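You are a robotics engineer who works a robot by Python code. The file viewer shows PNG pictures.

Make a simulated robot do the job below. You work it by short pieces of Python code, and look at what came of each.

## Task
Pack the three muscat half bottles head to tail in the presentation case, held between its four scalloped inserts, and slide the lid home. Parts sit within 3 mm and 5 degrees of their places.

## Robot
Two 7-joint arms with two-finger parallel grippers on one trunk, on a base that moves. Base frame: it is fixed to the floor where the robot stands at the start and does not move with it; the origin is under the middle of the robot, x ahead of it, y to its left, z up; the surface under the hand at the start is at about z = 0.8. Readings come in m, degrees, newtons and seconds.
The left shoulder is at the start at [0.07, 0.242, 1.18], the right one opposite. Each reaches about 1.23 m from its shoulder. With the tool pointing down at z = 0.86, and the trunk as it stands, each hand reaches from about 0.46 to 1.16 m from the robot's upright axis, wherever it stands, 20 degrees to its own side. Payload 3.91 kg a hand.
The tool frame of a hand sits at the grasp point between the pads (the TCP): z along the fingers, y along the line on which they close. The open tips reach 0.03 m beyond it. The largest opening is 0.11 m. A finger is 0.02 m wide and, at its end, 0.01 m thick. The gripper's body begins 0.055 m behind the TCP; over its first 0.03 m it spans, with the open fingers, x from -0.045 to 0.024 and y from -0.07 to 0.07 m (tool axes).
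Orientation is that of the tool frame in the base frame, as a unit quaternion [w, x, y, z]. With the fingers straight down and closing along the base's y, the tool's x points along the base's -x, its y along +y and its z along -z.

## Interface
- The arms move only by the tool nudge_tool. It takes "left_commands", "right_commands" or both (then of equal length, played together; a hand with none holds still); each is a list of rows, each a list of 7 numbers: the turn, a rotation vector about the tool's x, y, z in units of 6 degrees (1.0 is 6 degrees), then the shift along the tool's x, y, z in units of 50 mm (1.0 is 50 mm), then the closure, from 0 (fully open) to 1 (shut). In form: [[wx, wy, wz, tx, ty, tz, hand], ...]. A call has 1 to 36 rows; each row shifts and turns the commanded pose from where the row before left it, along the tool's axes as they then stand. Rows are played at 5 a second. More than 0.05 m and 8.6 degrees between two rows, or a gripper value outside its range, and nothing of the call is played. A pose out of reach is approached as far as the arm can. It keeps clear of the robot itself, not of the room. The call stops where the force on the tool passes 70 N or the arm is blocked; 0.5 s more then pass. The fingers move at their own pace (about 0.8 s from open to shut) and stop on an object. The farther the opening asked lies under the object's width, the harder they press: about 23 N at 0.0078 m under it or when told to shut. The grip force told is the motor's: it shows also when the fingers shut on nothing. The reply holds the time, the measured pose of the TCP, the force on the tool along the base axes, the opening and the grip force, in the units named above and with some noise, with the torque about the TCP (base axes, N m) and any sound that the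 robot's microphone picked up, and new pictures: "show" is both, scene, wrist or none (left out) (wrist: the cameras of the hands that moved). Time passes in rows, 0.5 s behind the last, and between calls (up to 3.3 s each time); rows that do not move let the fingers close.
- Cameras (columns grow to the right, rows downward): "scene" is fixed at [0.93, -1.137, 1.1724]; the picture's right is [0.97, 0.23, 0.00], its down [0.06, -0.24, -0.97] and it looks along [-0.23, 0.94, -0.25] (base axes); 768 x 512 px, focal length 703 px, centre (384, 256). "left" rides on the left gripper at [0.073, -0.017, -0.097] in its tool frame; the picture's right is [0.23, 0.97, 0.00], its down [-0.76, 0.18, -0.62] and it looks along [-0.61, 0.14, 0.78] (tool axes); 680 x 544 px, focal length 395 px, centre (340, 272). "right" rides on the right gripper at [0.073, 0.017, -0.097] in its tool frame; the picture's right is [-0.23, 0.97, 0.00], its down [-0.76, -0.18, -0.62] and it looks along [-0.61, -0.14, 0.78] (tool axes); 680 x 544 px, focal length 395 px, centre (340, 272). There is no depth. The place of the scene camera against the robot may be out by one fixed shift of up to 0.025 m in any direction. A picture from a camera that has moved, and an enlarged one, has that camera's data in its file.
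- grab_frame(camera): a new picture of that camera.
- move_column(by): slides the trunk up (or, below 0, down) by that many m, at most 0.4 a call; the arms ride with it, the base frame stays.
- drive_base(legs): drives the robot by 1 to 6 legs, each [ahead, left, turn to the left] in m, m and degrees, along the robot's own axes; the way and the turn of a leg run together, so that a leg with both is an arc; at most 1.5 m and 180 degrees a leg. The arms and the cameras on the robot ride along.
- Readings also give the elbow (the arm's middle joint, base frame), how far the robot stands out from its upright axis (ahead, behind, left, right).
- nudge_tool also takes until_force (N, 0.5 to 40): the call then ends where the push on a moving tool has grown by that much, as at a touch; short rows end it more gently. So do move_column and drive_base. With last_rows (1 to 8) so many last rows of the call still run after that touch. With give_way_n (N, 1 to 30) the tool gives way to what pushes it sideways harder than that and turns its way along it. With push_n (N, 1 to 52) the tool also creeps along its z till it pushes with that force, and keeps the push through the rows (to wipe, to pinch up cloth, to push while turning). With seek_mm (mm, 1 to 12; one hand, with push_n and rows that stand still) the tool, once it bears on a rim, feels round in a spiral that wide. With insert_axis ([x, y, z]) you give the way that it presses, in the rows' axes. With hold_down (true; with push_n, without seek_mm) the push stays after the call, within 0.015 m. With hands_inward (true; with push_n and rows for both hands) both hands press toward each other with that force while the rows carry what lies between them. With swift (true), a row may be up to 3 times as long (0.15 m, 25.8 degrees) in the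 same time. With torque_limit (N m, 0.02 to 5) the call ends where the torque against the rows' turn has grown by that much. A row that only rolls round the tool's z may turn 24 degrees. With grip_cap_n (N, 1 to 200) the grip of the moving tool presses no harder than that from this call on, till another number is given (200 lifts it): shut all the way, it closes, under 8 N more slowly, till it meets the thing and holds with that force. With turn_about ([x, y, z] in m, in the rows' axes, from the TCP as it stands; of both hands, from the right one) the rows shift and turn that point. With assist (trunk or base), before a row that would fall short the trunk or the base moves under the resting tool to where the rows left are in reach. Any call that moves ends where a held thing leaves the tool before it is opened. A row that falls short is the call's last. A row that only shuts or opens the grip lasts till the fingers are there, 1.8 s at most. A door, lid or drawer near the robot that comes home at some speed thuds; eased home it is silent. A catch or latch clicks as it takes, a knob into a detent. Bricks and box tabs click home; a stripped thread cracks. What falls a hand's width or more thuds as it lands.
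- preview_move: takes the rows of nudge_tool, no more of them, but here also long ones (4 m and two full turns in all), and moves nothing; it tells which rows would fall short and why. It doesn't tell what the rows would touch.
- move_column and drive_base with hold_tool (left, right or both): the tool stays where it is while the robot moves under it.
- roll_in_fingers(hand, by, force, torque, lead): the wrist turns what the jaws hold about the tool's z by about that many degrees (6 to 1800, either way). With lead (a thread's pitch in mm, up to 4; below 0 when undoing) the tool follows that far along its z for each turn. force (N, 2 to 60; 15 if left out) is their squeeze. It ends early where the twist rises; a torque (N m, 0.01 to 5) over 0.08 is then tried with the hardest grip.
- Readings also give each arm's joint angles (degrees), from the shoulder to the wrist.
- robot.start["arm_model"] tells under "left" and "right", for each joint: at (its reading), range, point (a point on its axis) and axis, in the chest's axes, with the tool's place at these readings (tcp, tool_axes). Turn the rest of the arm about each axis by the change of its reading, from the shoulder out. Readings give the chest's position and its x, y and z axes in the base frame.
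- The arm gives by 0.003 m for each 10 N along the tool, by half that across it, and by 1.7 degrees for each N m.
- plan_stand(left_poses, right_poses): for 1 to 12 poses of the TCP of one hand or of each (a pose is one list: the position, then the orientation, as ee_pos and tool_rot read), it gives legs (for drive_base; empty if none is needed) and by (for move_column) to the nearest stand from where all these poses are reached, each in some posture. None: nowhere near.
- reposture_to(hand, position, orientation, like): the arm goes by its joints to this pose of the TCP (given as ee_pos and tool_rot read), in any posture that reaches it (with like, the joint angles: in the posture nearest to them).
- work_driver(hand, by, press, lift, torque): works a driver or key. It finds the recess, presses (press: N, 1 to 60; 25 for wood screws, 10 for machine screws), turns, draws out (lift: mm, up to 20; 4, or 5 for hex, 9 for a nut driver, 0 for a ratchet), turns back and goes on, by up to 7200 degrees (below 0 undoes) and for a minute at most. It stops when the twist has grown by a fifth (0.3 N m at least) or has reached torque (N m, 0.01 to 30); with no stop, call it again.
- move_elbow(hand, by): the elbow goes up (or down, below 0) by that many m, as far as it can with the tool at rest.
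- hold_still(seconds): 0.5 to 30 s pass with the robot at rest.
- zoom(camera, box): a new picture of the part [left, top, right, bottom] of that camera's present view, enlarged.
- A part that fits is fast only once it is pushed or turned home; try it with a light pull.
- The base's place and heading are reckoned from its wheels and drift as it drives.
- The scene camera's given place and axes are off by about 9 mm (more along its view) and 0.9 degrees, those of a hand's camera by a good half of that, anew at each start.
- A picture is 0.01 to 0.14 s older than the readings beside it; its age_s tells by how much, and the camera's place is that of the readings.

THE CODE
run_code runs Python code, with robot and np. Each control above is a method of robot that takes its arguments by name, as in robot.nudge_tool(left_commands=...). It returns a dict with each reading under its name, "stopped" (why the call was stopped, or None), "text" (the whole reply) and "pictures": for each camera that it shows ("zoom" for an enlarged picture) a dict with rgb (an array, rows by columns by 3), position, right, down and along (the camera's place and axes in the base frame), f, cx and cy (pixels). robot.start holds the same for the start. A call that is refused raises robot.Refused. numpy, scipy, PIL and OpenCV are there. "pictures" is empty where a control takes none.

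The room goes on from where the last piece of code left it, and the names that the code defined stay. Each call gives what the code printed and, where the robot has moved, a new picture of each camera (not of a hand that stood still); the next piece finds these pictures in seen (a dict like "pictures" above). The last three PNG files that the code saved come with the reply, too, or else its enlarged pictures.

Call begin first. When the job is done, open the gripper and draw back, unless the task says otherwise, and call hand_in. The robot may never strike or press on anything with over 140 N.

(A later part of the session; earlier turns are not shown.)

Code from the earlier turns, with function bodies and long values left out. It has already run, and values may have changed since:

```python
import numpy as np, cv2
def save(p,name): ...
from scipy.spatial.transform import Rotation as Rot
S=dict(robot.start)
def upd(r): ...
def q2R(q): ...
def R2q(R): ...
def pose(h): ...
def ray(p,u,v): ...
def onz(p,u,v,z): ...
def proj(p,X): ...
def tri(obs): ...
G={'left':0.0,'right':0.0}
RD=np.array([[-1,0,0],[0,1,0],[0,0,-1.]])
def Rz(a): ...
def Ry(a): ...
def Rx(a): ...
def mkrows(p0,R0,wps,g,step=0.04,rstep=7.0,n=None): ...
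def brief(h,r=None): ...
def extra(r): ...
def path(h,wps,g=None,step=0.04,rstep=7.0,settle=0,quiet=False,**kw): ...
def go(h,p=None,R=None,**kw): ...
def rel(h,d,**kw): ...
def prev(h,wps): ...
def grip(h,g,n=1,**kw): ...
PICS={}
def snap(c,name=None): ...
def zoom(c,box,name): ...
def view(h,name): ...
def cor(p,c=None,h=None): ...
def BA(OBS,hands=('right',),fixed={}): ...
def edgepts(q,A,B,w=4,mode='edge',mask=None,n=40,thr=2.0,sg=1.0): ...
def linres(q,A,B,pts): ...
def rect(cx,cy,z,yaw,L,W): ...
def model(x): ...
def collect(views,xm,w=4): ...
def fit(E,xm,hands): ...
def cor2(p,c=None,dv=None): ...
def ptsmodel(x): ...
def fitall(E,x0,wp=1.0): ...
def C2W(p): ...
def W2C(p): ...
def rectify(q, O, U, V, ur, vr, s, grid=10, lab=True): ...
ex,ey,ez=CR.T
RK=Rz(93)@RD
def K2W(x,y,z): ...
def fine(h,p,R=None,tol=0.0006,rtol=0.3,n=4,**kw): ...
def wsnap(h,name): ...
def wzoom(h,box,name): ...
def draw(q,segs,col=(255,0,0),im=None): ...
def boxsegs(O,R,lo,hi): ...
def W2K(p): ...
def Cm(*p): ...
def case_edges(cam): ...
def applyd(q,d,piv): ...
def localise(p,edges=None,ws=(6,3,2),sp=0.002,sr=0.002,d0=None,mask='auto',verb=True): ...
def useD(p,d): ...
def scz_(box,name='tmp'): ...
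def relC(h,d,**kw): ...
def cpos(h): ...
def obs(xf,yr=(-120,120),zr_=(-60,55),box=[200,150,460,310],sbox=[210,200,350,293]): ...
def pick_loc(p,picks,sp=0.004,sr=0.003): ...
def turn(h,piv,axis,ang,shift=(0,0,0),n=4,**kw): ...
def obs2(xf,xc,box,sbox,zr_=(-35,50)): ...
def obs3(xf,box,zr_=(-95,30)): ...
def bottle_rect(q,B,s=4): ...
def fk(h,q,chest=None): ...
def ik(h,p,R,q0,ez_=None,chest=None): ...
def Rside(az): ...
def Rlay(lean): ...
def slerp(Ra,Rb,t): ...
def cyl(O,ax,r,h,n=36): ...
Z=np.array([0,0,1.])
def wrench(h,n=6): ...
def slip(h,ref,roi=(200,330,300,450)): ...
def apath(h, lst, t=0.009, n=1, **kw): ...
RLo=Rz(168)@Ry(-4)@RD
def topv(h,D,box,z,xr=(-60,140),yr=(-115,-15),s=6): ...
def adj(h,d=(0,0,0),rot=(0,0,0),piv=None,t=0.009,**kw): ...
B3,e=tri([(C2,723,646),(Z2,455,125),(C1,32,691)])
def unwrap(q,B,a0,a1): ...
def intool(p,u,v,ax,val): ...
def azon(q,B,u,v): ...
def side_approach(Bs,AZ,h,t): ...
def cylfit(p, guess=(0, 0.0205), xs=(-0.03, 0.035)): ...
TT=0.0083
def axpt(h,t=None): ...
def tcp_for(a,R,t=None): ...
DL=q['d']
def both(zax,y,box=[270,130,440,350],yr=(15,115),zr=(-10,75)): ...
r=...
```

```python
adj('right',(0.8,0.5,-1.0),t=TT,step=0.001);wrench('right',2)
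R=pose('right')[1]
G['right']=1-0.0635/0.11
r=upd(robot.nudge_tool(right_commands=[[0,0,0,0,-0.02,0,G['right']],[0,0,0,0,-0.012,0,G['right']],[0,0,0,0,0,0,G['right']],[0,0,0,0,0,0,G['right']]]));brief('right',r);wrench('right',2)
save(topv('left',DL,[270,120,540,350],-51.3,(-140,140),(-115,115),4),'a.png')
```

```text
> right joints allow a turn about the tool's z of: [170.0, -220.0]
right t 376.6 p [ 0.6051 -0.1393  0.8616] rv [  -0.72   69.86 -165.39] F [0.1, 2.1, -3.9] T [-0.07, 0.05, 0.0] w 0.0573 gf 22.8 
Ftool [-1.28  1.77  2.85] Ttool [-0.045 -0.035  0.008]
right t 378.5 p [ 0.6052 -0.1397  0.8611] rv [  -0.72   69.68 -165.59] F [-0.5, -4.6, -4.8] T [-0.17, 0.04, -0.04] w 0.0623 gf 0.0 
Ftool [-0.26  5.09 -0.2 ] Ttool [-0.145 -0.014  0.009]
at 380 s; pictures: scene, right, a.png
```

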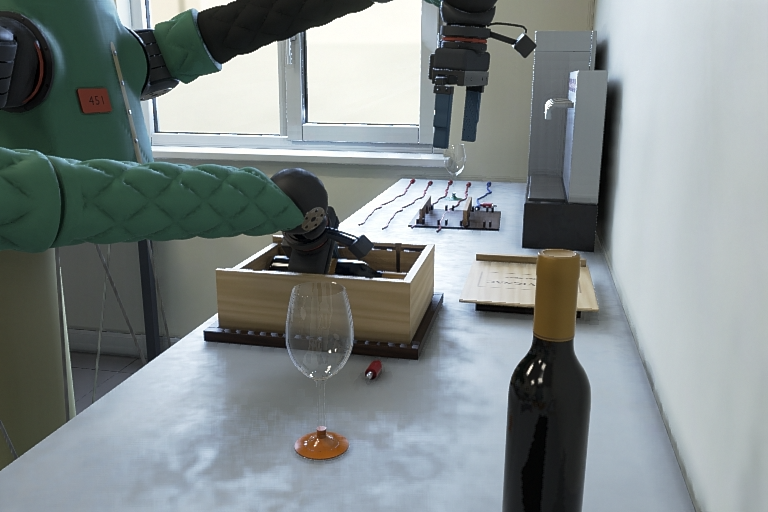

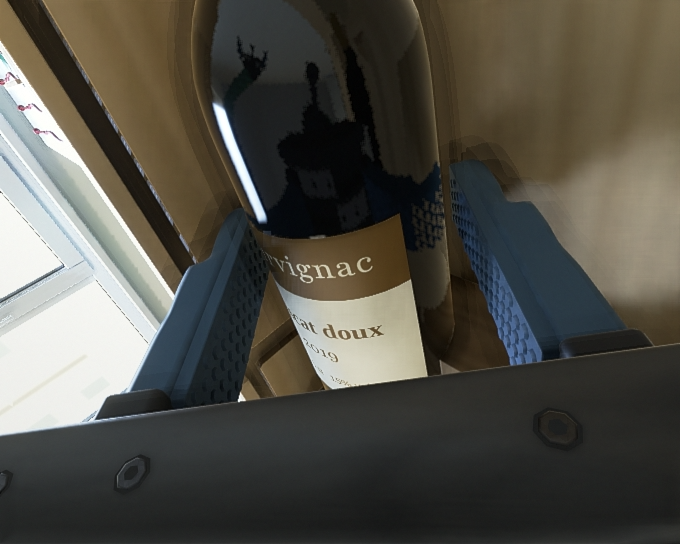

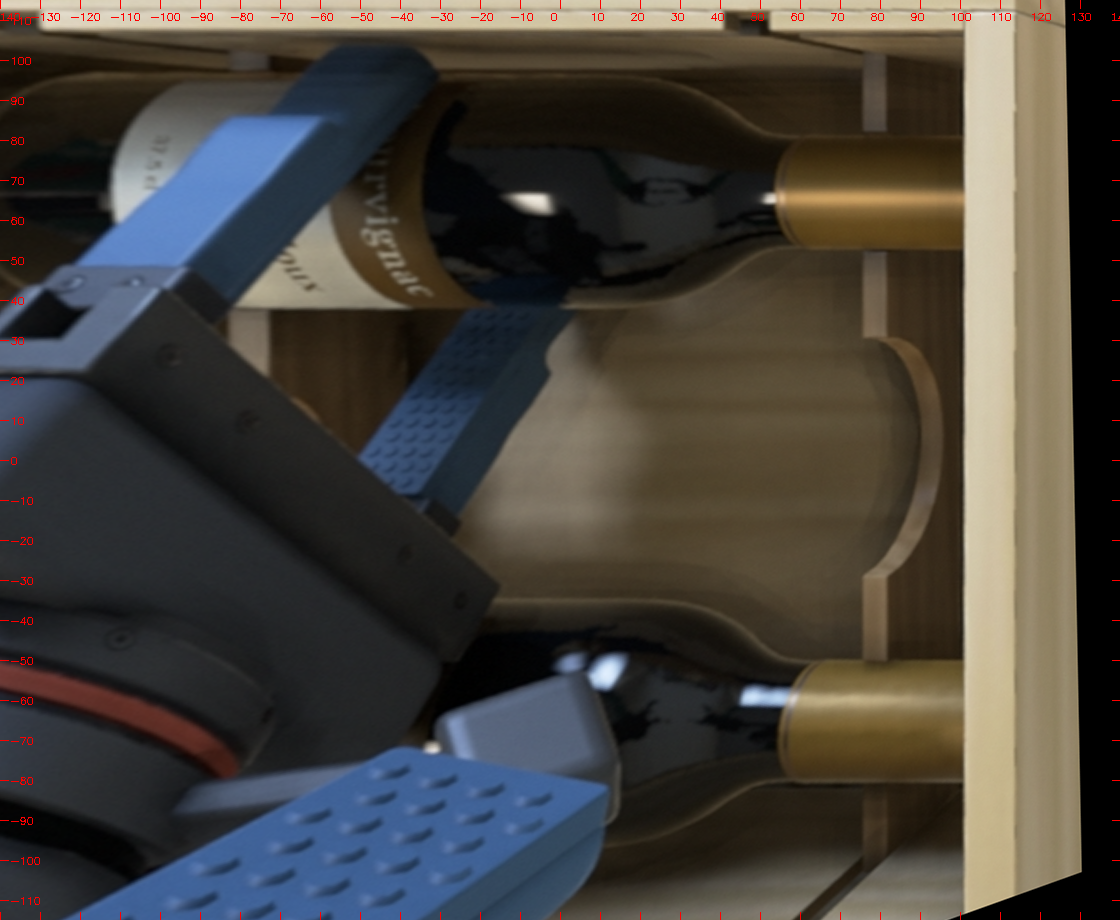

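```python
R=pose('right')[1]
r=rel('right',-R[:,2]*0.005,step=0.0015);wrench('right',2)
r=rel('right',-R[:,2]*0.015-R[:,1]*0.0008,step=0.002,until_force=4)
if not r['stopped']:
    r=rel('right',-R[:,2]*0.03+[0,0,0.006],step=0.004,until_force=4)
if not r['stopped']:
    rel('right',[0,0,0.07],step=0.015)
save(topv('left',DL,[270,120,540,350],-51.3,(-140,140),(-115,115),4),'a.png')
```

```text
> right joints allow a turn about the tool's z of: [160.0, -220.0]
right t 380.8 p [ 0.6053 -0.1403  0.8651] rv [  -0.9    70.01 -165.33] F [-0.2, -0.5, -1.0] T [-0.02, -0.01, 0.02] w 0.0635 gf 0.1 
Ftool [ 0.44  0.28 -0.5 ] Ttool [-0.005 -0.    -0.007]
  > right joints allow a turn about the tool's z of: [130.0, -220.0]
right t 383.8 p [ 0.6065 -0.153   0.8774] rv [  -0.72   70.05 -165.43] F [-0.1, 0.1, 0.4] T [-0.02, -0.01, 0.04] w 0.0635 gf 0.0 
  > right joints allow a turn about the tool's z of: [130.0, -220.0]
right t 386.1 p [ 0.6042 -0.1711  0.904 ] rv [  -0.9    70.01 -165.33] F [0.0, -0.4, -0.9] T [-0.01, 0.03, 0.03] w 0.0635 gf 0.1 
  > right joints allow a turn about the tool's z of: [130.0, -220.0]
right t 387.7 p [ 0.6041 -0.1721  0.9739] rv [  -0.9    70.01 -165.33] F [0.0, 0.5, 0.0] T [-0.04, 0.01, 0.0] w 0.0635 gf 0.0
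at 388 s; pictures: scene, right, a.png
```

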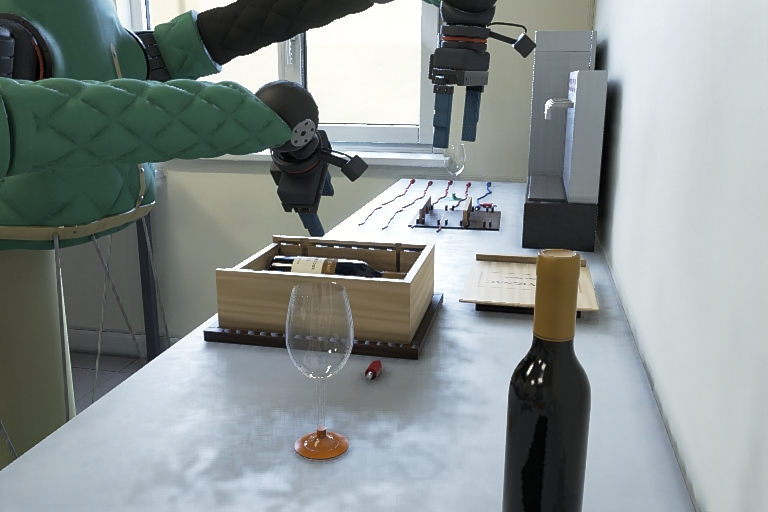

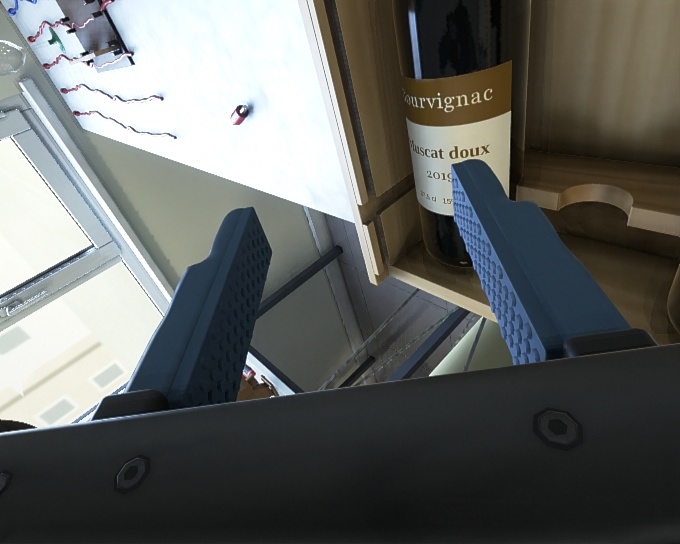

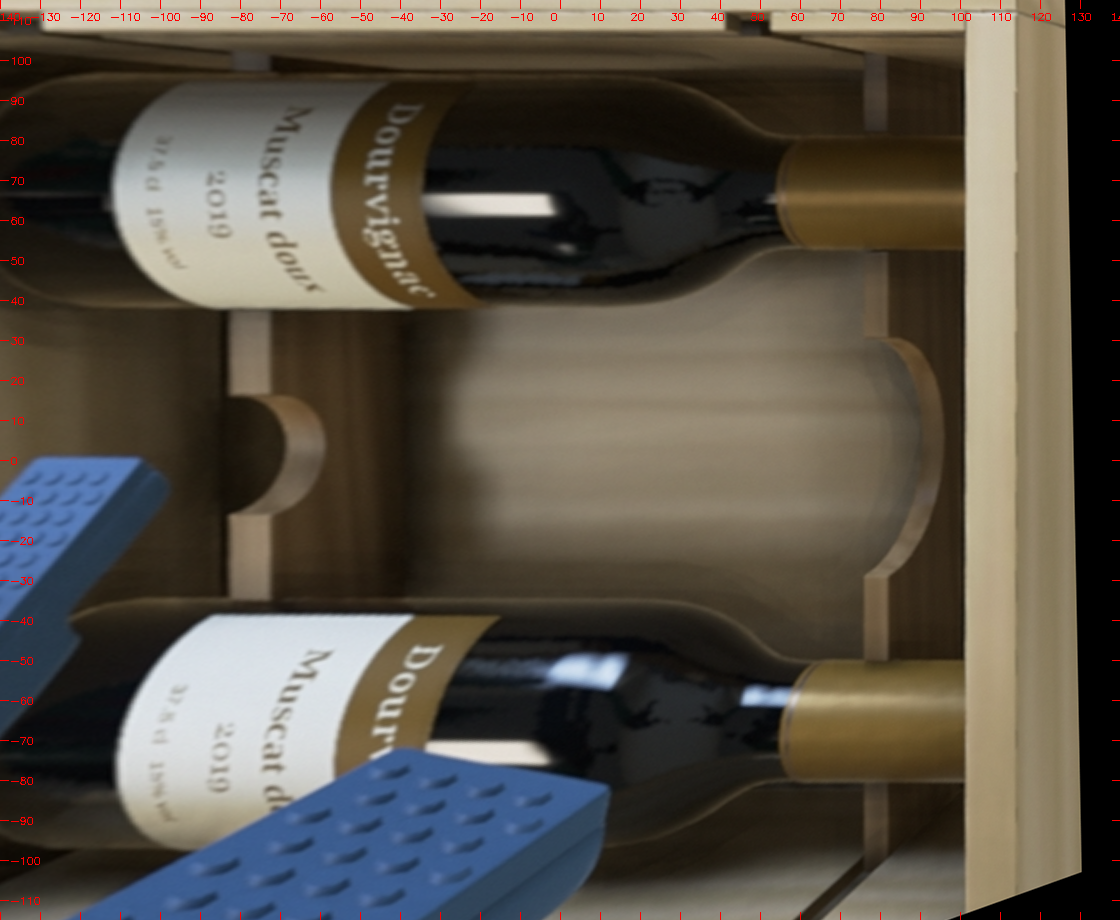

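```python
path('left',[([0.82,0.02,1.15],RLo),([0.74,0.15,1.14],Rz(130)@RD),([0.64,0.30,1.12],RK)])
RT=Rz(-90)@Ry(14)@RD
path('right',[([0.61,-0.2,1.08],Rlay(-10)),([0.63,-0.25,1.13],RT)],g=0,settle=1)
p=view('right','t1');q=cor(p['big']);print(W2C(q['position'])*1000)
q=localise(p['big'],ws=(7,3,2),sp=0.002,sr=0.002)
save(draw(q,case_edges(q['position']))[:800],'b.png')
save(rectify(q,Cm(0,0,-51.3),ex,ey,(-150,150),(-115,115),4),'a.png')
```

```text
> left joints allow a turn about the tool's z of: [140.0, -200.0]
left t 391.4 p [0.6399 0.3011 1.1204] rv [-0.13  0.   93.  ] F [-0.5, -0.3, 0.4] T [0.0, -0.02, 0.01] w 0.1101 gf 0.0 
  > right joints allow a turn about the tool's z of: [200.0, -140.0]
right t 396.5 p [ 0.6282 -0.2507  1.1312] rv [ 11.11  10.98 -89.75] F [-0.1, 0.2, 0.2] T [0.01, 0.01, 0.05] w 0.1099 gf 0.1 
[  7.2375 -16.864  333.3235]
loc 8 edges med 0.1845574618809616 d [ 1.5 -1.7  0.1] [-0.02 -0.02  0.04]
at 397 s; pictures: scene, right, left, b.png, a.png
```

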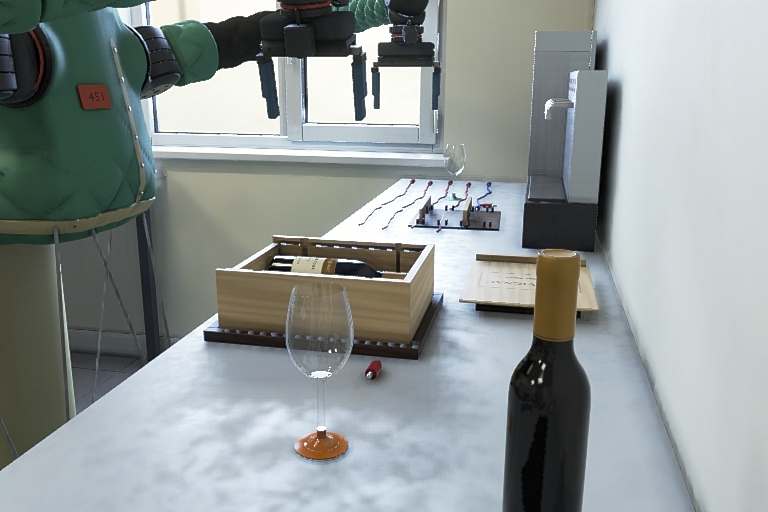

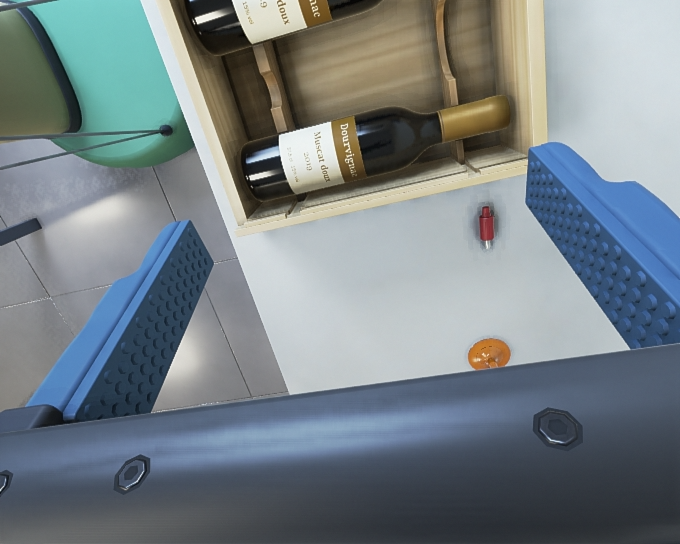

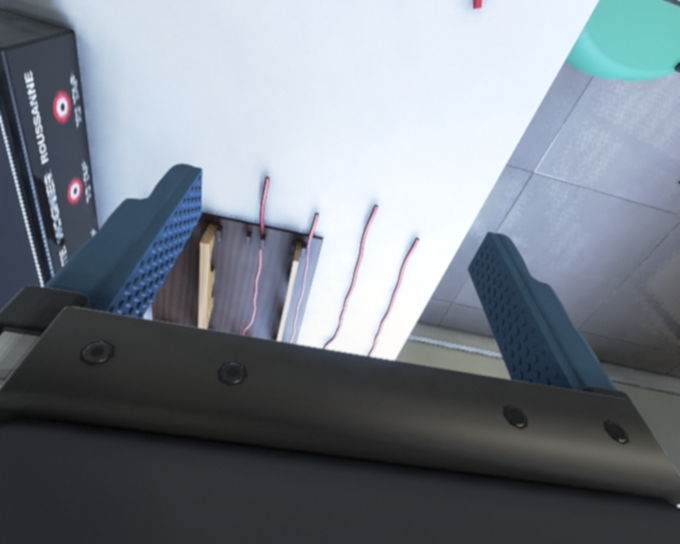

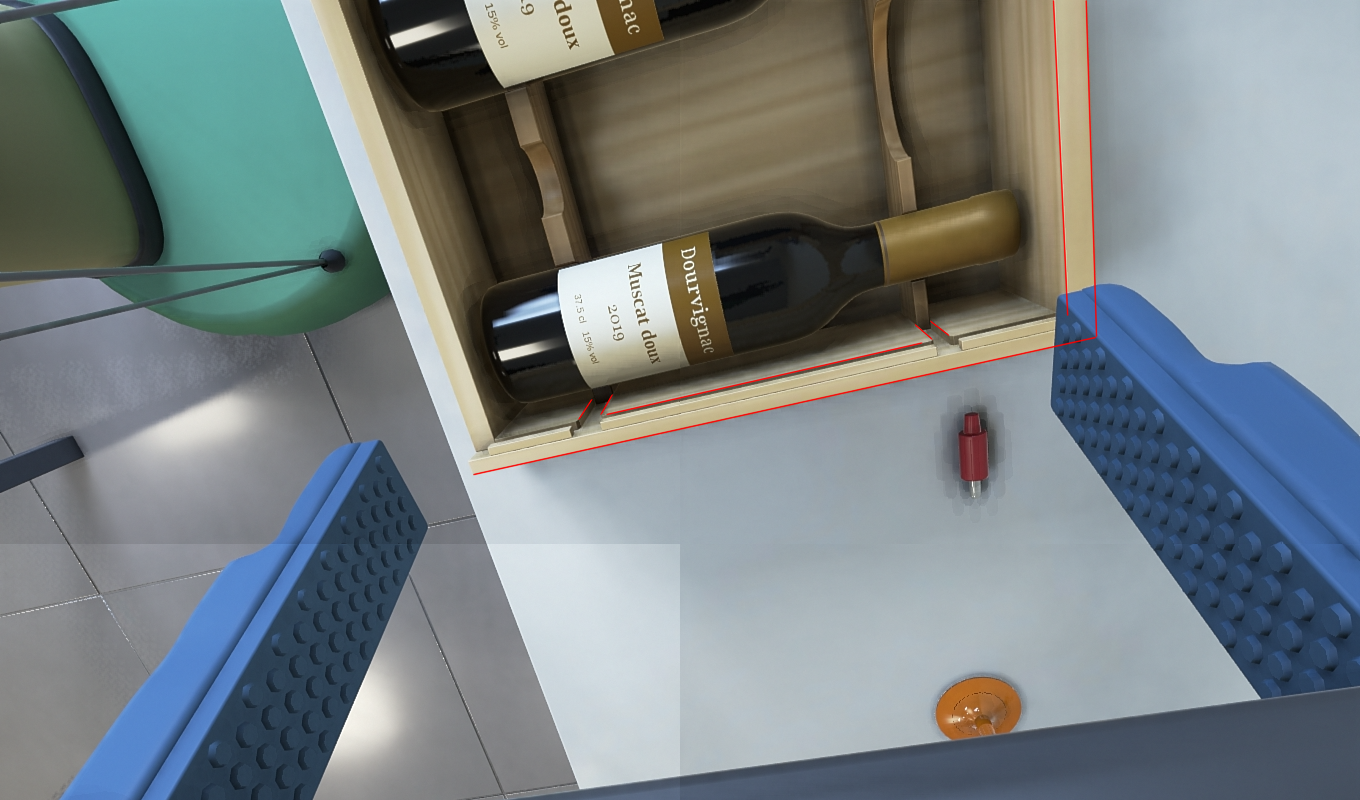

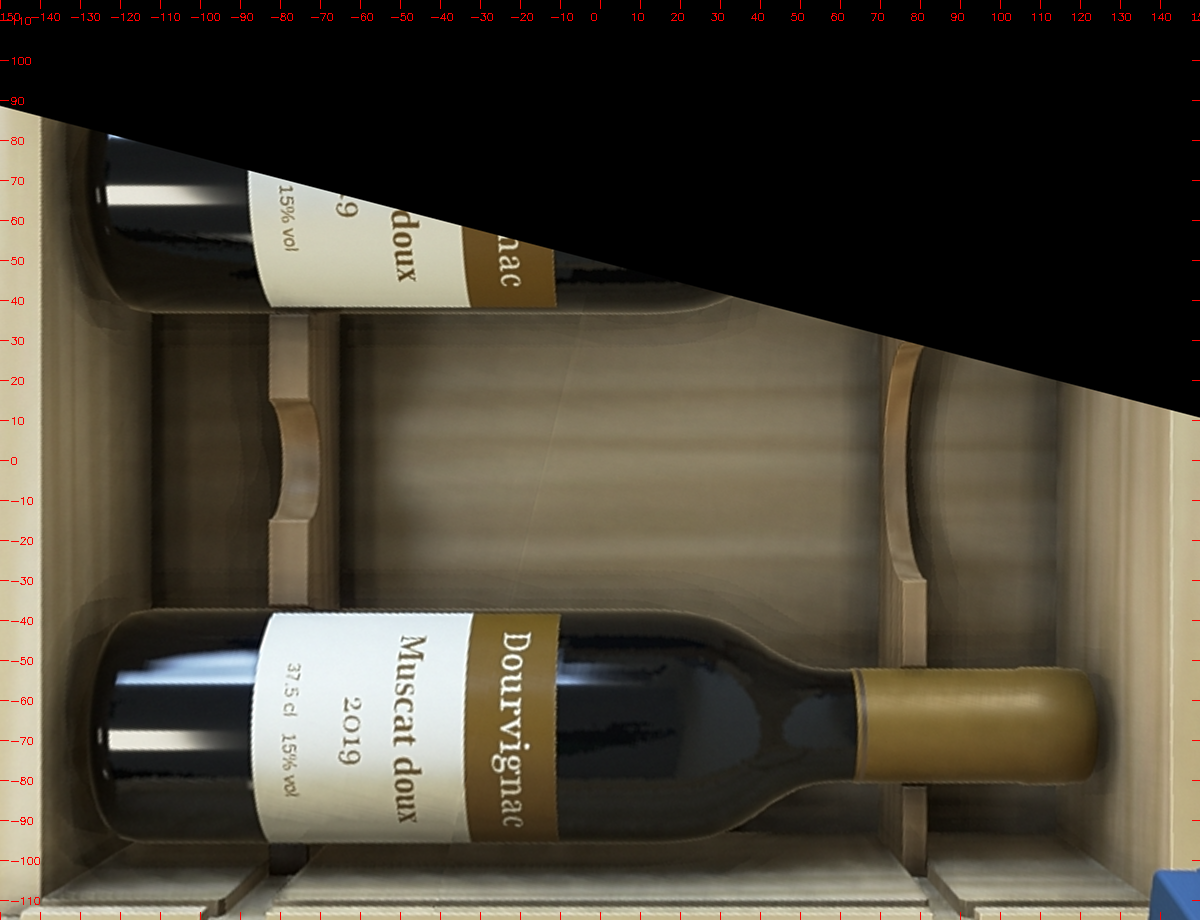

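```python
RN=Rz(-168)@RD
N3=np.array([B3[0],B3[1],1.018])
prev('right',[([0.80,-0.5,1.16],Rz(-130)@RD),(N3+[0,0,0.08],RN),(N3,RN),([0.8,-0.69,1.06],Rz(-100)@RD),([0.62,-0.69,1.06],Rz(-20)@RD),([0.551,-0.555,1.018],Rz(3)@RD)])
path('right',[([0.80,-0.5,1.16],Rz(-130)@RD),(N3+[0,0,0.13],RN),(N3+[0,0,0.075],RN)],g=0.4,settle=1);print(S['right_elbow'],S['right_joint angles'])
p=view('right','c4');q=cor(p['big'])
save(draw(q,cyl(np.array([B3[0],B3[1],0.8]),Z,0.0142,0.239))[:800,350:1100],'a.png')
```

```text
every row is in reach
  > right joints allow a turn about the tool's z of: [180.0, -150.0]
right t 401.5 p [ 0.9477 -0.6752  1.0944] rv [  -0.17   -0.17 -168.07] F [-0.3, 0.4, -0.6] T [-0.02, -0.02, -0.02] w 0.0657 gf 0.1 
[0.4424, -0.6371, 1.2172] [94.9, 50.4, -84.1, 50.6, -93.9, 98.8, -12.0]
at 402 s; pictures: scene, right, a.png
```

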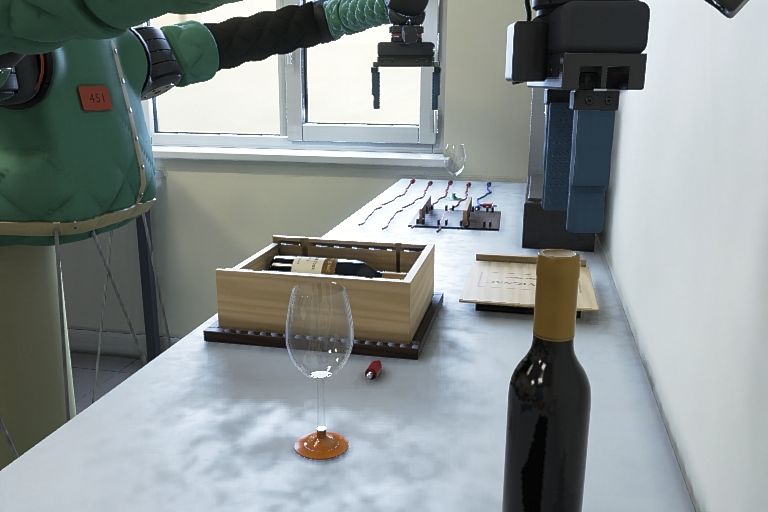

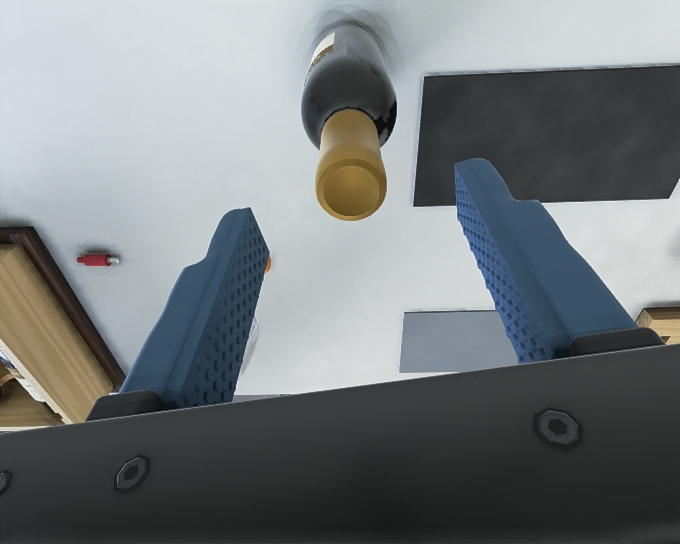

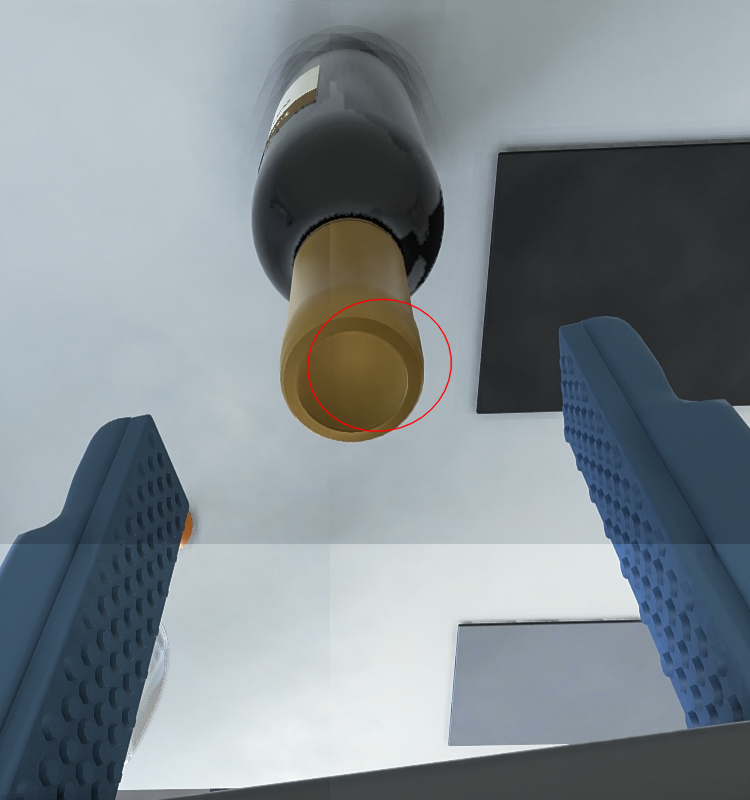

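```python
b=onz(q,352+350,381,1.0395);print(b)
tp,tR=pose('right');N3=np.array([b[0],b[1],1.018])+RN[:,1]*0.0024
go('right',N3+[0,0,0.06],RN,step=0.01)
r=go('right',N3,RN,step=0.005,until_force=3)
if not r['stopped']:
    grip('right',0.68,n=2);grip('right',1.0,n=5)
    GN=pose('right')
    rel('right',[0,0,0.012],step=0.003);wrench('right',2)
    rel('right',[-0.02,0,0.028],step=0.008)
```

```text
[ 0.9413 -0.6693  1.0395]
  > right joints allow a turn about the tool's z of: [180.0, -160.0]
right t 402.9 p [ 0.9418 -0.6727  1.0772] rv [  -0.17   -0.17 -168.07] F [0.2, 0.3, -0.4] T [0.01, -0.02, -0.01] w 0.0657 gf 0.1 
  > right joints allow a turn about the tool's z of: [180.0, -160.0]
right t 405.7 p [ 0.9404 -0.6723  1.0177] rv [  -0.17   -0.17 -168.07] F [0.1, -0.3, -0.3] T [-0.04, 0.01, 0.0] w 0.0657 gf 0.0 
  > left_mean force: [0.16, 0.13, -0.04]
  > right_mean force: [0.15, 0.11, -0.14]
  > right joints allow a turn about the tool's z of: [180.0, -160.0]
right t 406.7 p [ 0.9421 -0.6702  1.0187] rv [  -0.     -0.17 -167.48] F [0.5, 0.9, 0.1] T [-0.02, 0.0, -0.03] w 0.0357 gf 0.1 
  > left_mean force: [-0.07, -0.07, 0.19]
  > right_mean force: [0.28, -0.72, 0.26]
  > right joints allow a turn about the tool's z of: [180.0, -160.0]
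right t 408.3 p [ 0.9414 -0.672   1.0186] rv [   0.67   -0.17 -167.6 ] F [-0.1, -0.7, 0.3] T [-0.02, 0.0, -0.01] w 0.0286 gf 22.9 
  > right joints allow a turn about the tool's z of: [180.0, -160.0]
right t 409.5 p [ 0.9401 -0.6726  1.0299] rv [   0.67   -0.   -167.48] F [-0.3, -0.3, -6.7] T [-0.01, 0.01, -0.01] w 0.0286 gf 23.0 
Ftool [-0.74  0.3   6.74] Ttool [-0.017  0.007 -0.015]
  > right joints allow a turn about the tool's z of: [180.0, -160.0]
right t 412.0 p [ 0.9196 -0.6713  1.0596] rv [   0.67   -0.   -167.48] F [-0.1, 0.4, -7.6] T [0.0, 0.01, 0.03] w 0.0286 gf 22.9
at 412 s; pictures: scene, right
```

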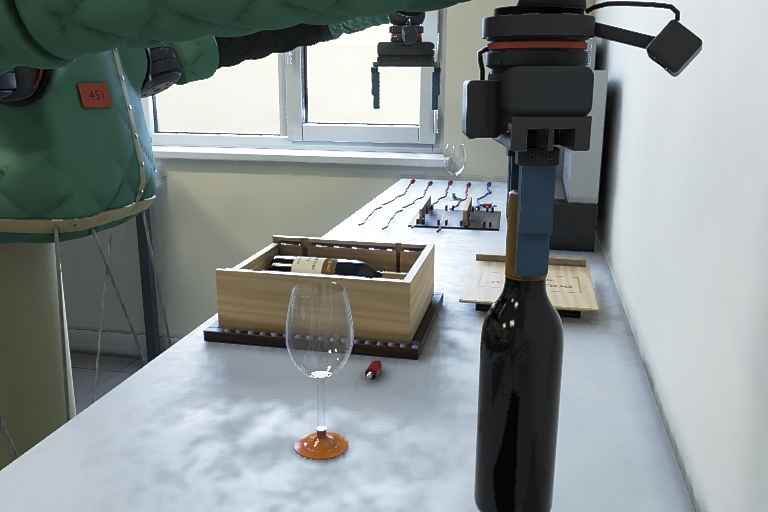

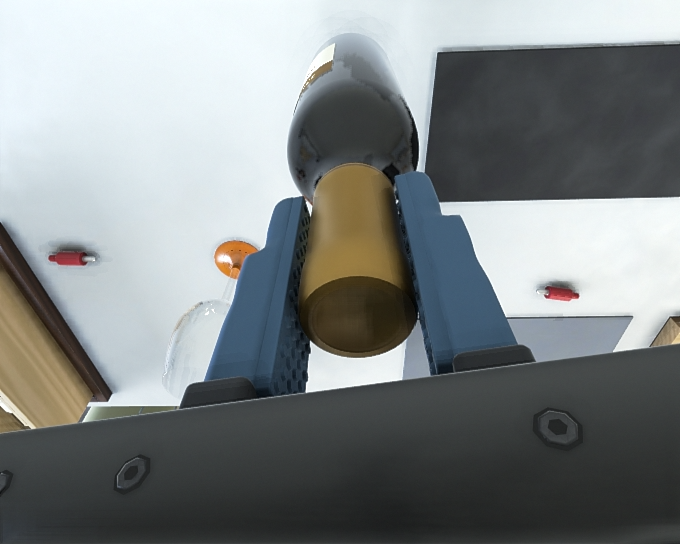

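```python
Rg=GN[1];zg=GN[0][2]
path('right',[([0.82,-0.70,zg+0.04],Rz(60)@Rg),([0.62,-0.70,zg+0.04],Rz(130)@Rg),([0.555,-0.62,zg+0.04],Rz(169)@Rg),([0.551,-0.553,zg+0.04],Rz(169)@Rg),([0.551,-0.553,zg+0.012],Rz(169)@Rg)],step=0.02,rstep=6,settle=1)
print(S['right_elbow'],S['right_joint angles'])
r=rel('right',[0,0,-0.02],step=0.0015,until_force=6);wrench('right',2)
```

```text
> right joints allow a turn about the tool's z of: [320.0, -20.0]
right t 419.6 p [ 0.5529 -0.5502  1.0315] rv [0.34 0.69 1.03] F [0.6, -0.1, -6.6] T [0.01, -0.03, -0.02] w 0.0286 gf 23.2 
[0.1061, -0.7842, 1.191] [82.8, 90.1, -77.8, 122.1, -86.9, 94.4, -148.9]
  > right joints allow a turn about the tool's z of: [320.0, -20.0]
  > stopped in row 13 (right hand): the force on the tool changed by as much as was asked; the commanded pose now lies on the row's line, as far along as the tool got
right t 422.7 p [ 0.5512 -0.5518  1.018 ] rv [0.34 0.69 1.03] F [0.1, 0.0, -7.4] T [-0.01, -0.05, 0.02] w 0.0286 gf 22.8 STOP:stopped in row 13 (right hand): the force on the tool changed by as much as was asked; the commanded pose now lies on the row's line, as far along as the tool got
Ftool [0.05 0.86 6.91] Ttool [-0.015  0.005 -0.005]
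at 424 s; pictures: scene, right
```

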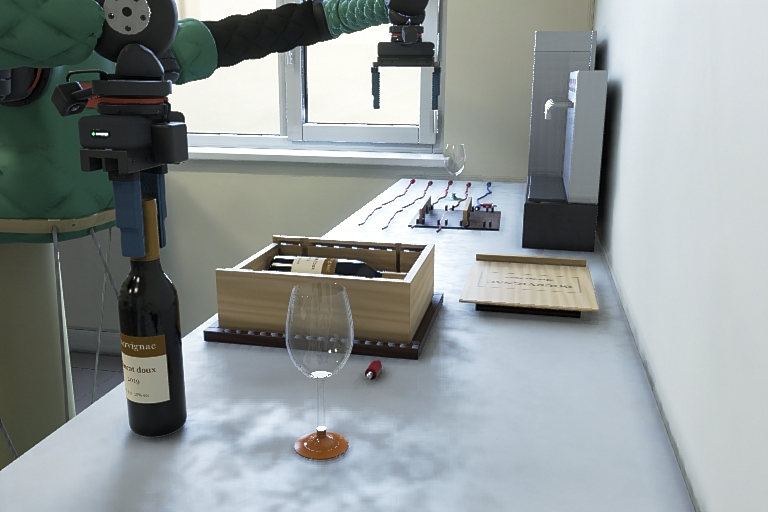

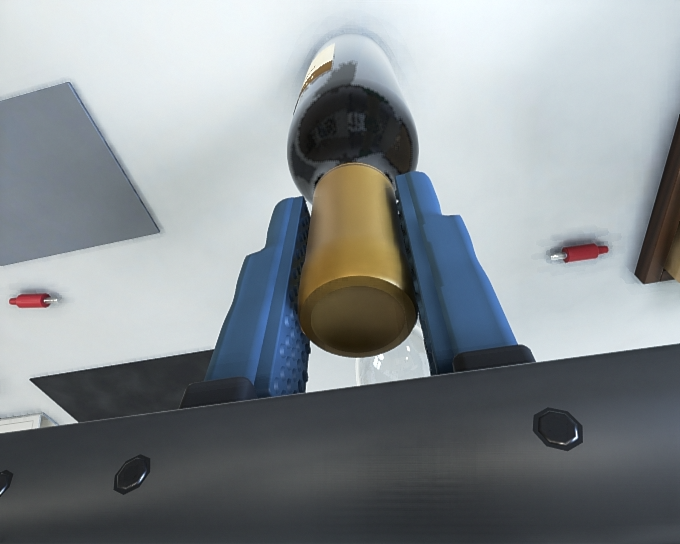

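```python
rel('right',[0,0,-0.0016],step=0.001);wrench('right',2)
grip('right',0.4,n=3)
rel('right',[0,0,0.08],step=0.012)
path('right',[([0.54,-0.555,1.16],Rz(-20)@RD),([0.53,-0.55,1.2],Rz(-102)@Ry(5)@RD)],g=0,settle=1)
p=view('right','b3');save(p['big']['rgb'][:400,600:1000],'a.png');print(S['right_elbow'],S['right_joint angles'])
Z4=scz_([60,185,240,450]);save(Z4,'b.png')
```

```text
> right joints allow a turn about the tool's z of: [320.0, -20.0]
right t 424.3 p [ 0.5509 -0.5517  1.018 ] rv [0.34 0.69 1.03] F [0.3, -0.1, -0.7] T [0.0, -0.03, 0.03] w 0.0286 gf 22.4 
Ftool [0.13 0.6  0.66] Ttool [ 0.011 -0.045  0.005]
  > left_mean force: [0.02, 0.02, 0.02]
  > right_mean force: [-0.16, 0.08, -0.93]
  > right joints allow a turn about the tool's z of: [320.0, -20.0]
right t 426.9 p [ 0.5507 -0.5522  1.0187] rv [0.46 0.8  1.03] F [-0.7, 0.2, 0.5] T [0.03, 0.01, -0.02] w 0.0663 gf 0.0 
  > right joints allow a turn about the tool's z of: [320.0, -20.0]
right t 428.7 p [ 0.5525 -0.5504  1.0973] rv [0.34 0.69 1.03] F [0.0, 0.8, -0.2] T [0.01, 0.0, 0.01] w 0.0663 gf 0.2 
  > right joints allow a turn about the tool's z of: [210.0, -120.0]
right t 432.6 p [ 0.5305 -0.5512  1.1988] rv [   4.46    3.41 -102.04] F [0.2, -0.2, -0.2] T [-0.02, 0.0, 0.03] w 0.1099 gf 0.1 
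[0.1092, -0.7839, 1.2002] [87.0, 89.3, -61.7, 119.5, -73.6, 108.0, -44.2]
at 433 s; pictures: scene, right, a.png, b.png
```

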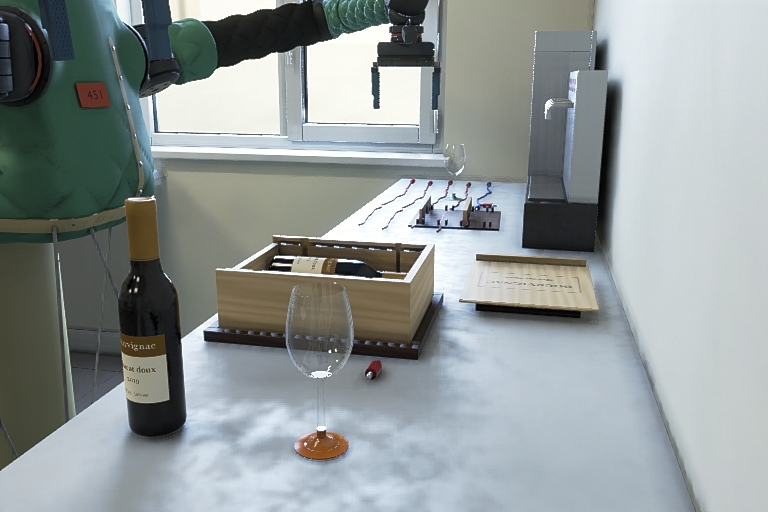

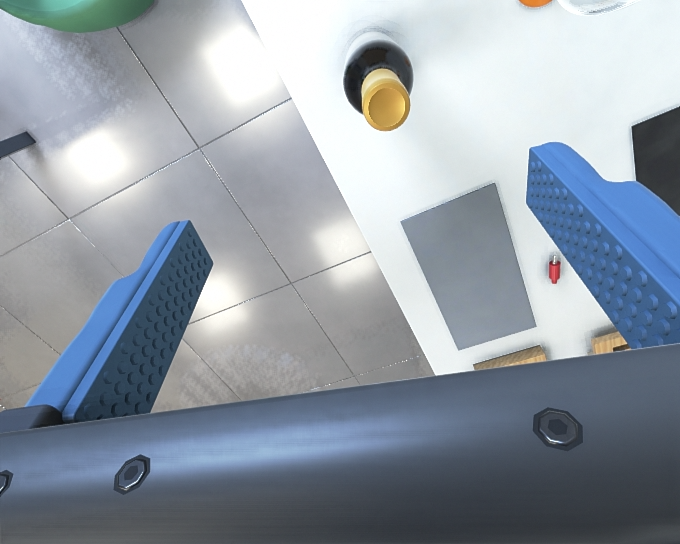

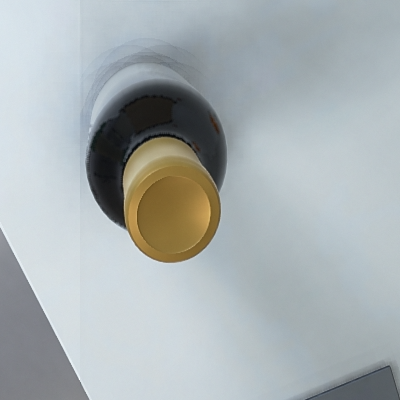

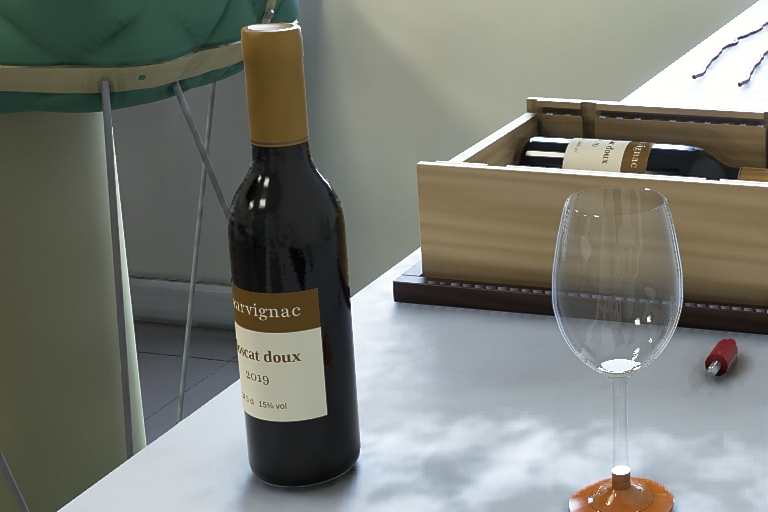

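```python
q=cor(PICS['b3']['big']);bt=onz(q,773,214,1.038);print(bt,tri([(q,773,214),(Z4,271.5,27.5)]))
Bs=np.array([bt[0]+0.0006,bt[1]-0.0004,0.8])
e=azon(Z4,Bs,324,370);AZ=e[0]-72.3;print('label',AZ)
def side_approach(Bs,AZ,h,t):
    RS=Rside(AZ);RDn=Rz(AZ)@RD
    tg=tcp_for(Bs+[0,0,h],RS,t)
    wps=[(tg-RS[:,2]*0.08+[0,0,0.32],RDn),(tg-RS[:,2]*0.09+[0,0,0.29],slerp(RDn,RS,0.3)),(tg-RS[:,2]*0.08+[0,0,0.15],RS)]
    path('right',wps,g=0);path('right',[(tg-RS[:,2]*0.075,RS)],step=0.02);print(S['right_elbow'],S['right_joint angles'])
    go('right',tg,RS,step=0.008,settle=2);print(RS.T@(pose('right')[0]-tg)*1000)
    return tg,RS
TT=0.014
tg,RS=side_approach(Bs,AZ,0.073,TT)
p=view('right','g5');print(cylfit(p['big'],(-0.003,0.014)))
save(scz_([0,280,260,453]),'b.png')
```

```text
[ 0.5481 -0.5496  1.038 ] (array([ 0.5481, -0.5493,  1.0397]), [0.1, 0.1])
label -105.83016311354791
  > right joints allow a turn about the tool's z of: [290.0, -70.0]
right t 436.6 p [ 0.5249 -0.642   1.0228] rv [ 80.5   61.3  -80.93] F [-0.7, 0.1, 0.4] T [0.02, -0.02, 0.02] w 0.1099 gf 0.0 
  > right joints allow a turn about the tool's z of: [300.0, -40.0]
right t 439.3 p [ 0.5271 -0.6365  0.8717] rv [ 81.17  60.95 -80.89] F [-0.2, -0.2, 0.1] T [0.04, 0.02, 0.0] w 0.1099 gf 0.0 
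[0.0665, -0.7828, 1.1656] [77.5, 94.1, -112.9, 94.2, 8.1, 76.6, -126.9]
  > left_mean force: [-0.3, -0.56, -0.13]
  > right_mean force: [0.39, -0.09, 0.03]
  > right joints allow a turn about the tool's z of: [300.0, -40.0]
right t 441.8 p [ 0.5458 -0.5656  0.8729] rv [ 80.74  60.98 -80.74] F [0.0, -0.8, 0.5] T [0.02, 0.0, -0.03] w 0.1099 gf 0.1 
[-0.1    -1.3534 -0.8221]
[-1.9 15.1]
at 442 s; pictures: scene, right, b.png
```

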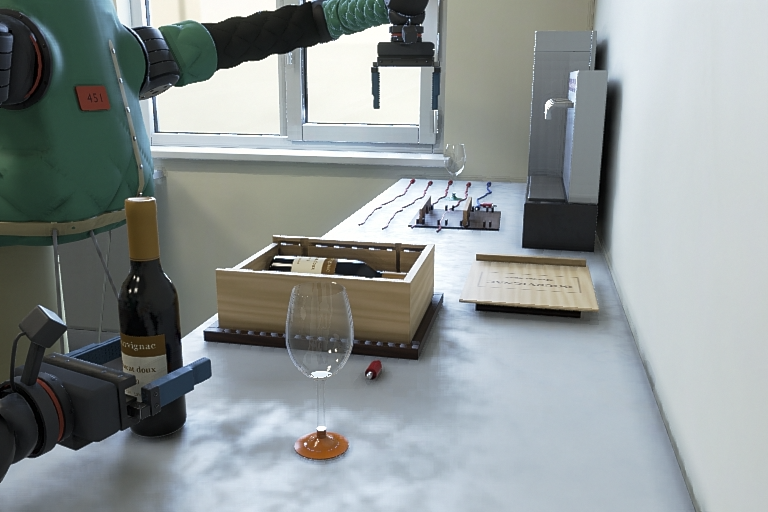

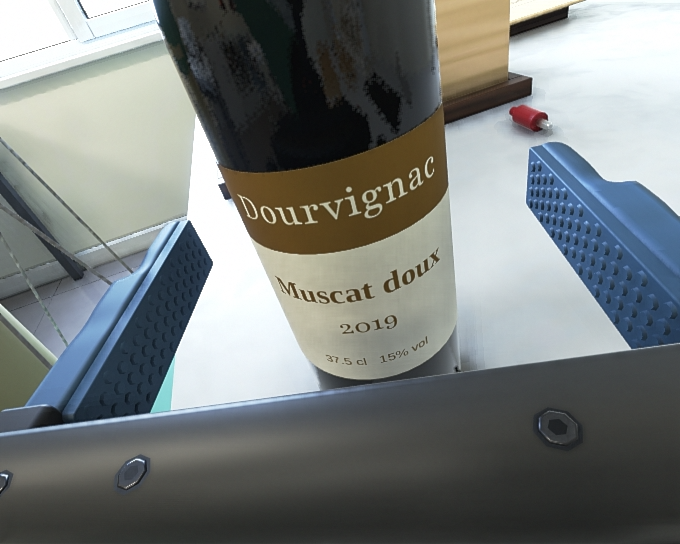

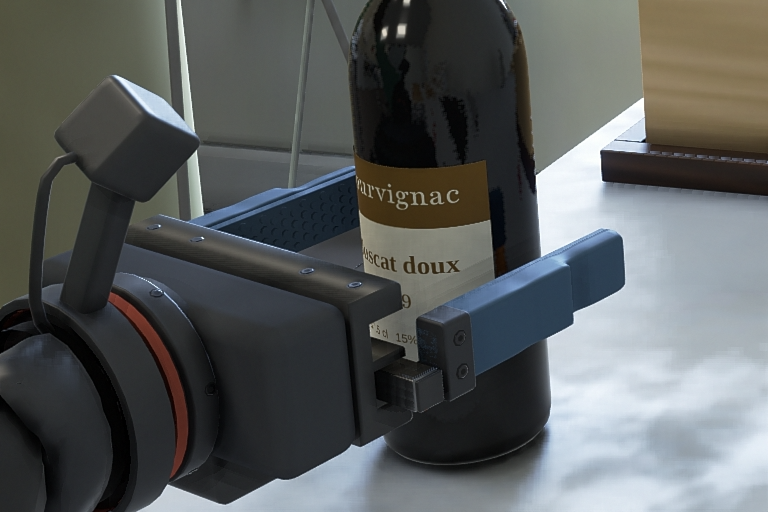

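```python
def ringx(p,u,v,yz):
    q=cor(p);tp,tR=p['tool'];o,d=ray(q,u,v);o=tR.T@(o-tp);d=tR.T@d;w=o[1:]-np.array(yz)*1e-3;a=d[1:]@d[1:];b_=w@d[1:];s_=(-b_-np.sqrt(b_*b_-a*(w@w-0.029**2)))/a;return round((o+s_*d)[0]*1000,1)
print(ringx(PICS['g2'],350,306,(-2.9,18.8)),ringx(PICS['g4'],340,301,(-2.9,19.8)),ringx(PICS['g5'],310,255,(-1.9,15.1)))
rel('right',RS@np.array([0.0025,0.0006,0]),step=0.002,settle=1)
grip('right',0.42,n=2);grip('right',1.0,n=5)
rel('right',[0,0,0.03],step=0.004)
wrench('right',2);p=wsnap('right','g6');save(p,'a.png')
ax=pose('right')[1][:,1];R=pose('right')[1];sg=-1 if (Rot.from_rotvec(-ax*0.1).apply(R[:,2])[2]<R[2,2]) else 1
for k in range(2):
    turn('right',axpt('right'),ax,sg*22.5,n=8,quiet=True)
    wrench('right',3);slip('right','g6',(190,370,290,420))
```

```text
-4.8 -5.1 16.8
  > right joints allow a turn about the tool's z of: [300.0, -40.0]
right t 443.0 p [ 0.5457 -0.5666  0.8757] rv [ 80.68  61.08 -80.54] F [0.1, -1.1, 0.3] T [0.03, 0.01, 0.0] w 0.1099 gf 0.0 
  > left_mean force: [-0.09, -0.02, -0.23]
  > right_mean force: [0.05, 0.11, -0.06]
  > right joints allow a turn about the tool's z of: [300.0, -40.0]
right t 444.0 p [ 0.5459 -0.5668  0.876 ] rv [ 80.58  61.4  -80.58] F [-0.2, 0.0, 0.1] T [0.01, 0.01, -0.03] w 0.064 gf 0.1 
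  > left_mean force: [-0.08, -0.05, -0.27]
  > right_mean force: [0.33, 0.21, -0.22]
  > right joints allow a turn about the tool's z of: [300.0, -40.0]
right t 445.4 p [ 0.5476 -0.5659  0.8763] rv [ 80.7   60.96 -80.84] F [0.5, 0.9, 0.0] T [-0.02, -0.04, 0.0] w 0.0577 gf 22.7 
  > right joints allow a turn about the tool's z of: [290.0, -50.0]
right t 447.5 p [ 0.5484 -0.5648  0.9057] rv [ 80.24  60.79 -80.96] F [-0.2, 0.4, -7.0] T [-0.14, 0.01, -0.04] w 0.0577 gf 23.0 
Ftool [-7.35  0.27 -0.18] Ttool [-0.02  -0.116 -0.011]
Ftool [-6.88  0.11  2.81] Ttool [ 0.021 -0.155 -0.011]
slip px 0 0 0.96
Ftool [-4.39  0.16  5.42] Ttool [-0.012 -0.163  0.011]
slip px 0 0 0.94
at 456 s; pictures: scene, right, a.png
```

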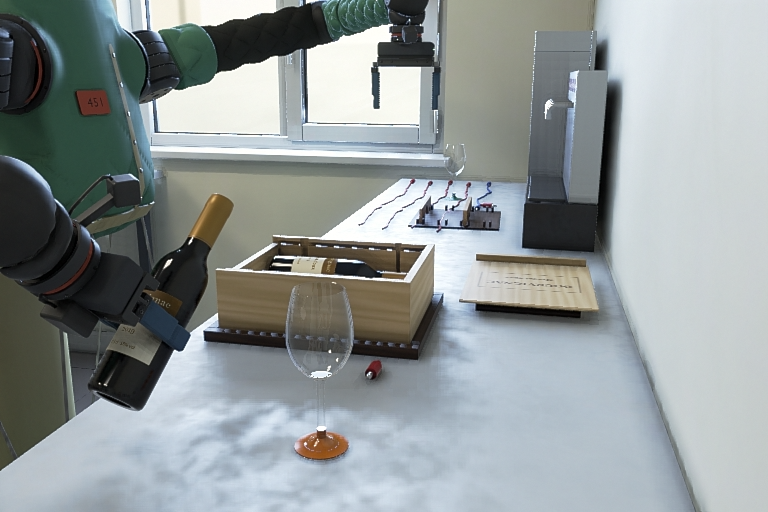

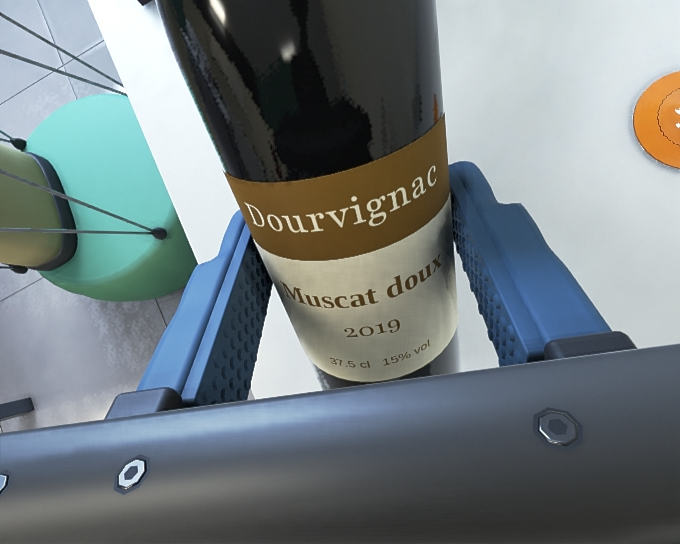

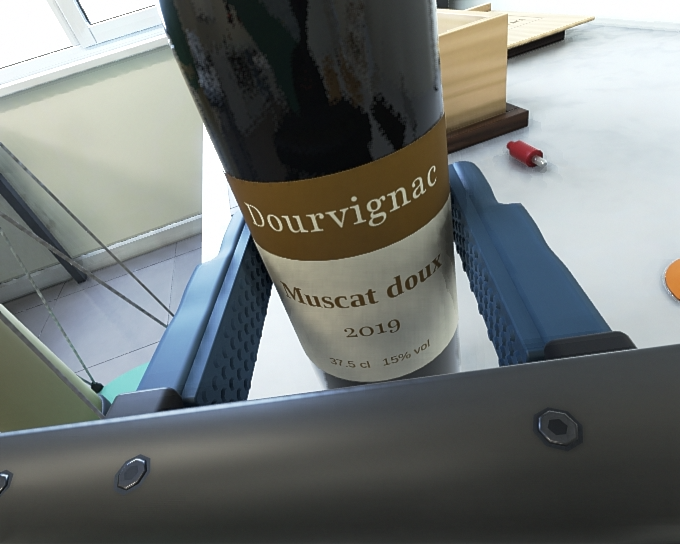

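```python
for k in range(2):
    turn('right',axpt('right'),ax,sg*22.5,n=10,quiet=True)
    wrench('right',3);slip('right','g6',(190,370,290,420))
s_a=scz_([20,250,290,430]);upd(robot.hold_still(seconds=5));slip('right','g6',(190,370,290,420));s_b=scz_([20,250,290,430])
save(np.hstack([s_a['rgb'],s_b['rgb']]),'a.png');print(ringx(PICS['g6'],318,261,(-2.9,15.1)))
```

```text
Ftool [-2.47  0.33  6.73] Ttool [ 0.006 -0.165  0.01 ]
slip px 0 0 0.87
Ftool [ 0.1  -0.24  7.43] Ttool [ 0.009 -0.117 -0.017]
slip px 0 0 0.79
slip px 0 0 0.78
14.5
at 469 s; pictures: scene, right, a.png
```

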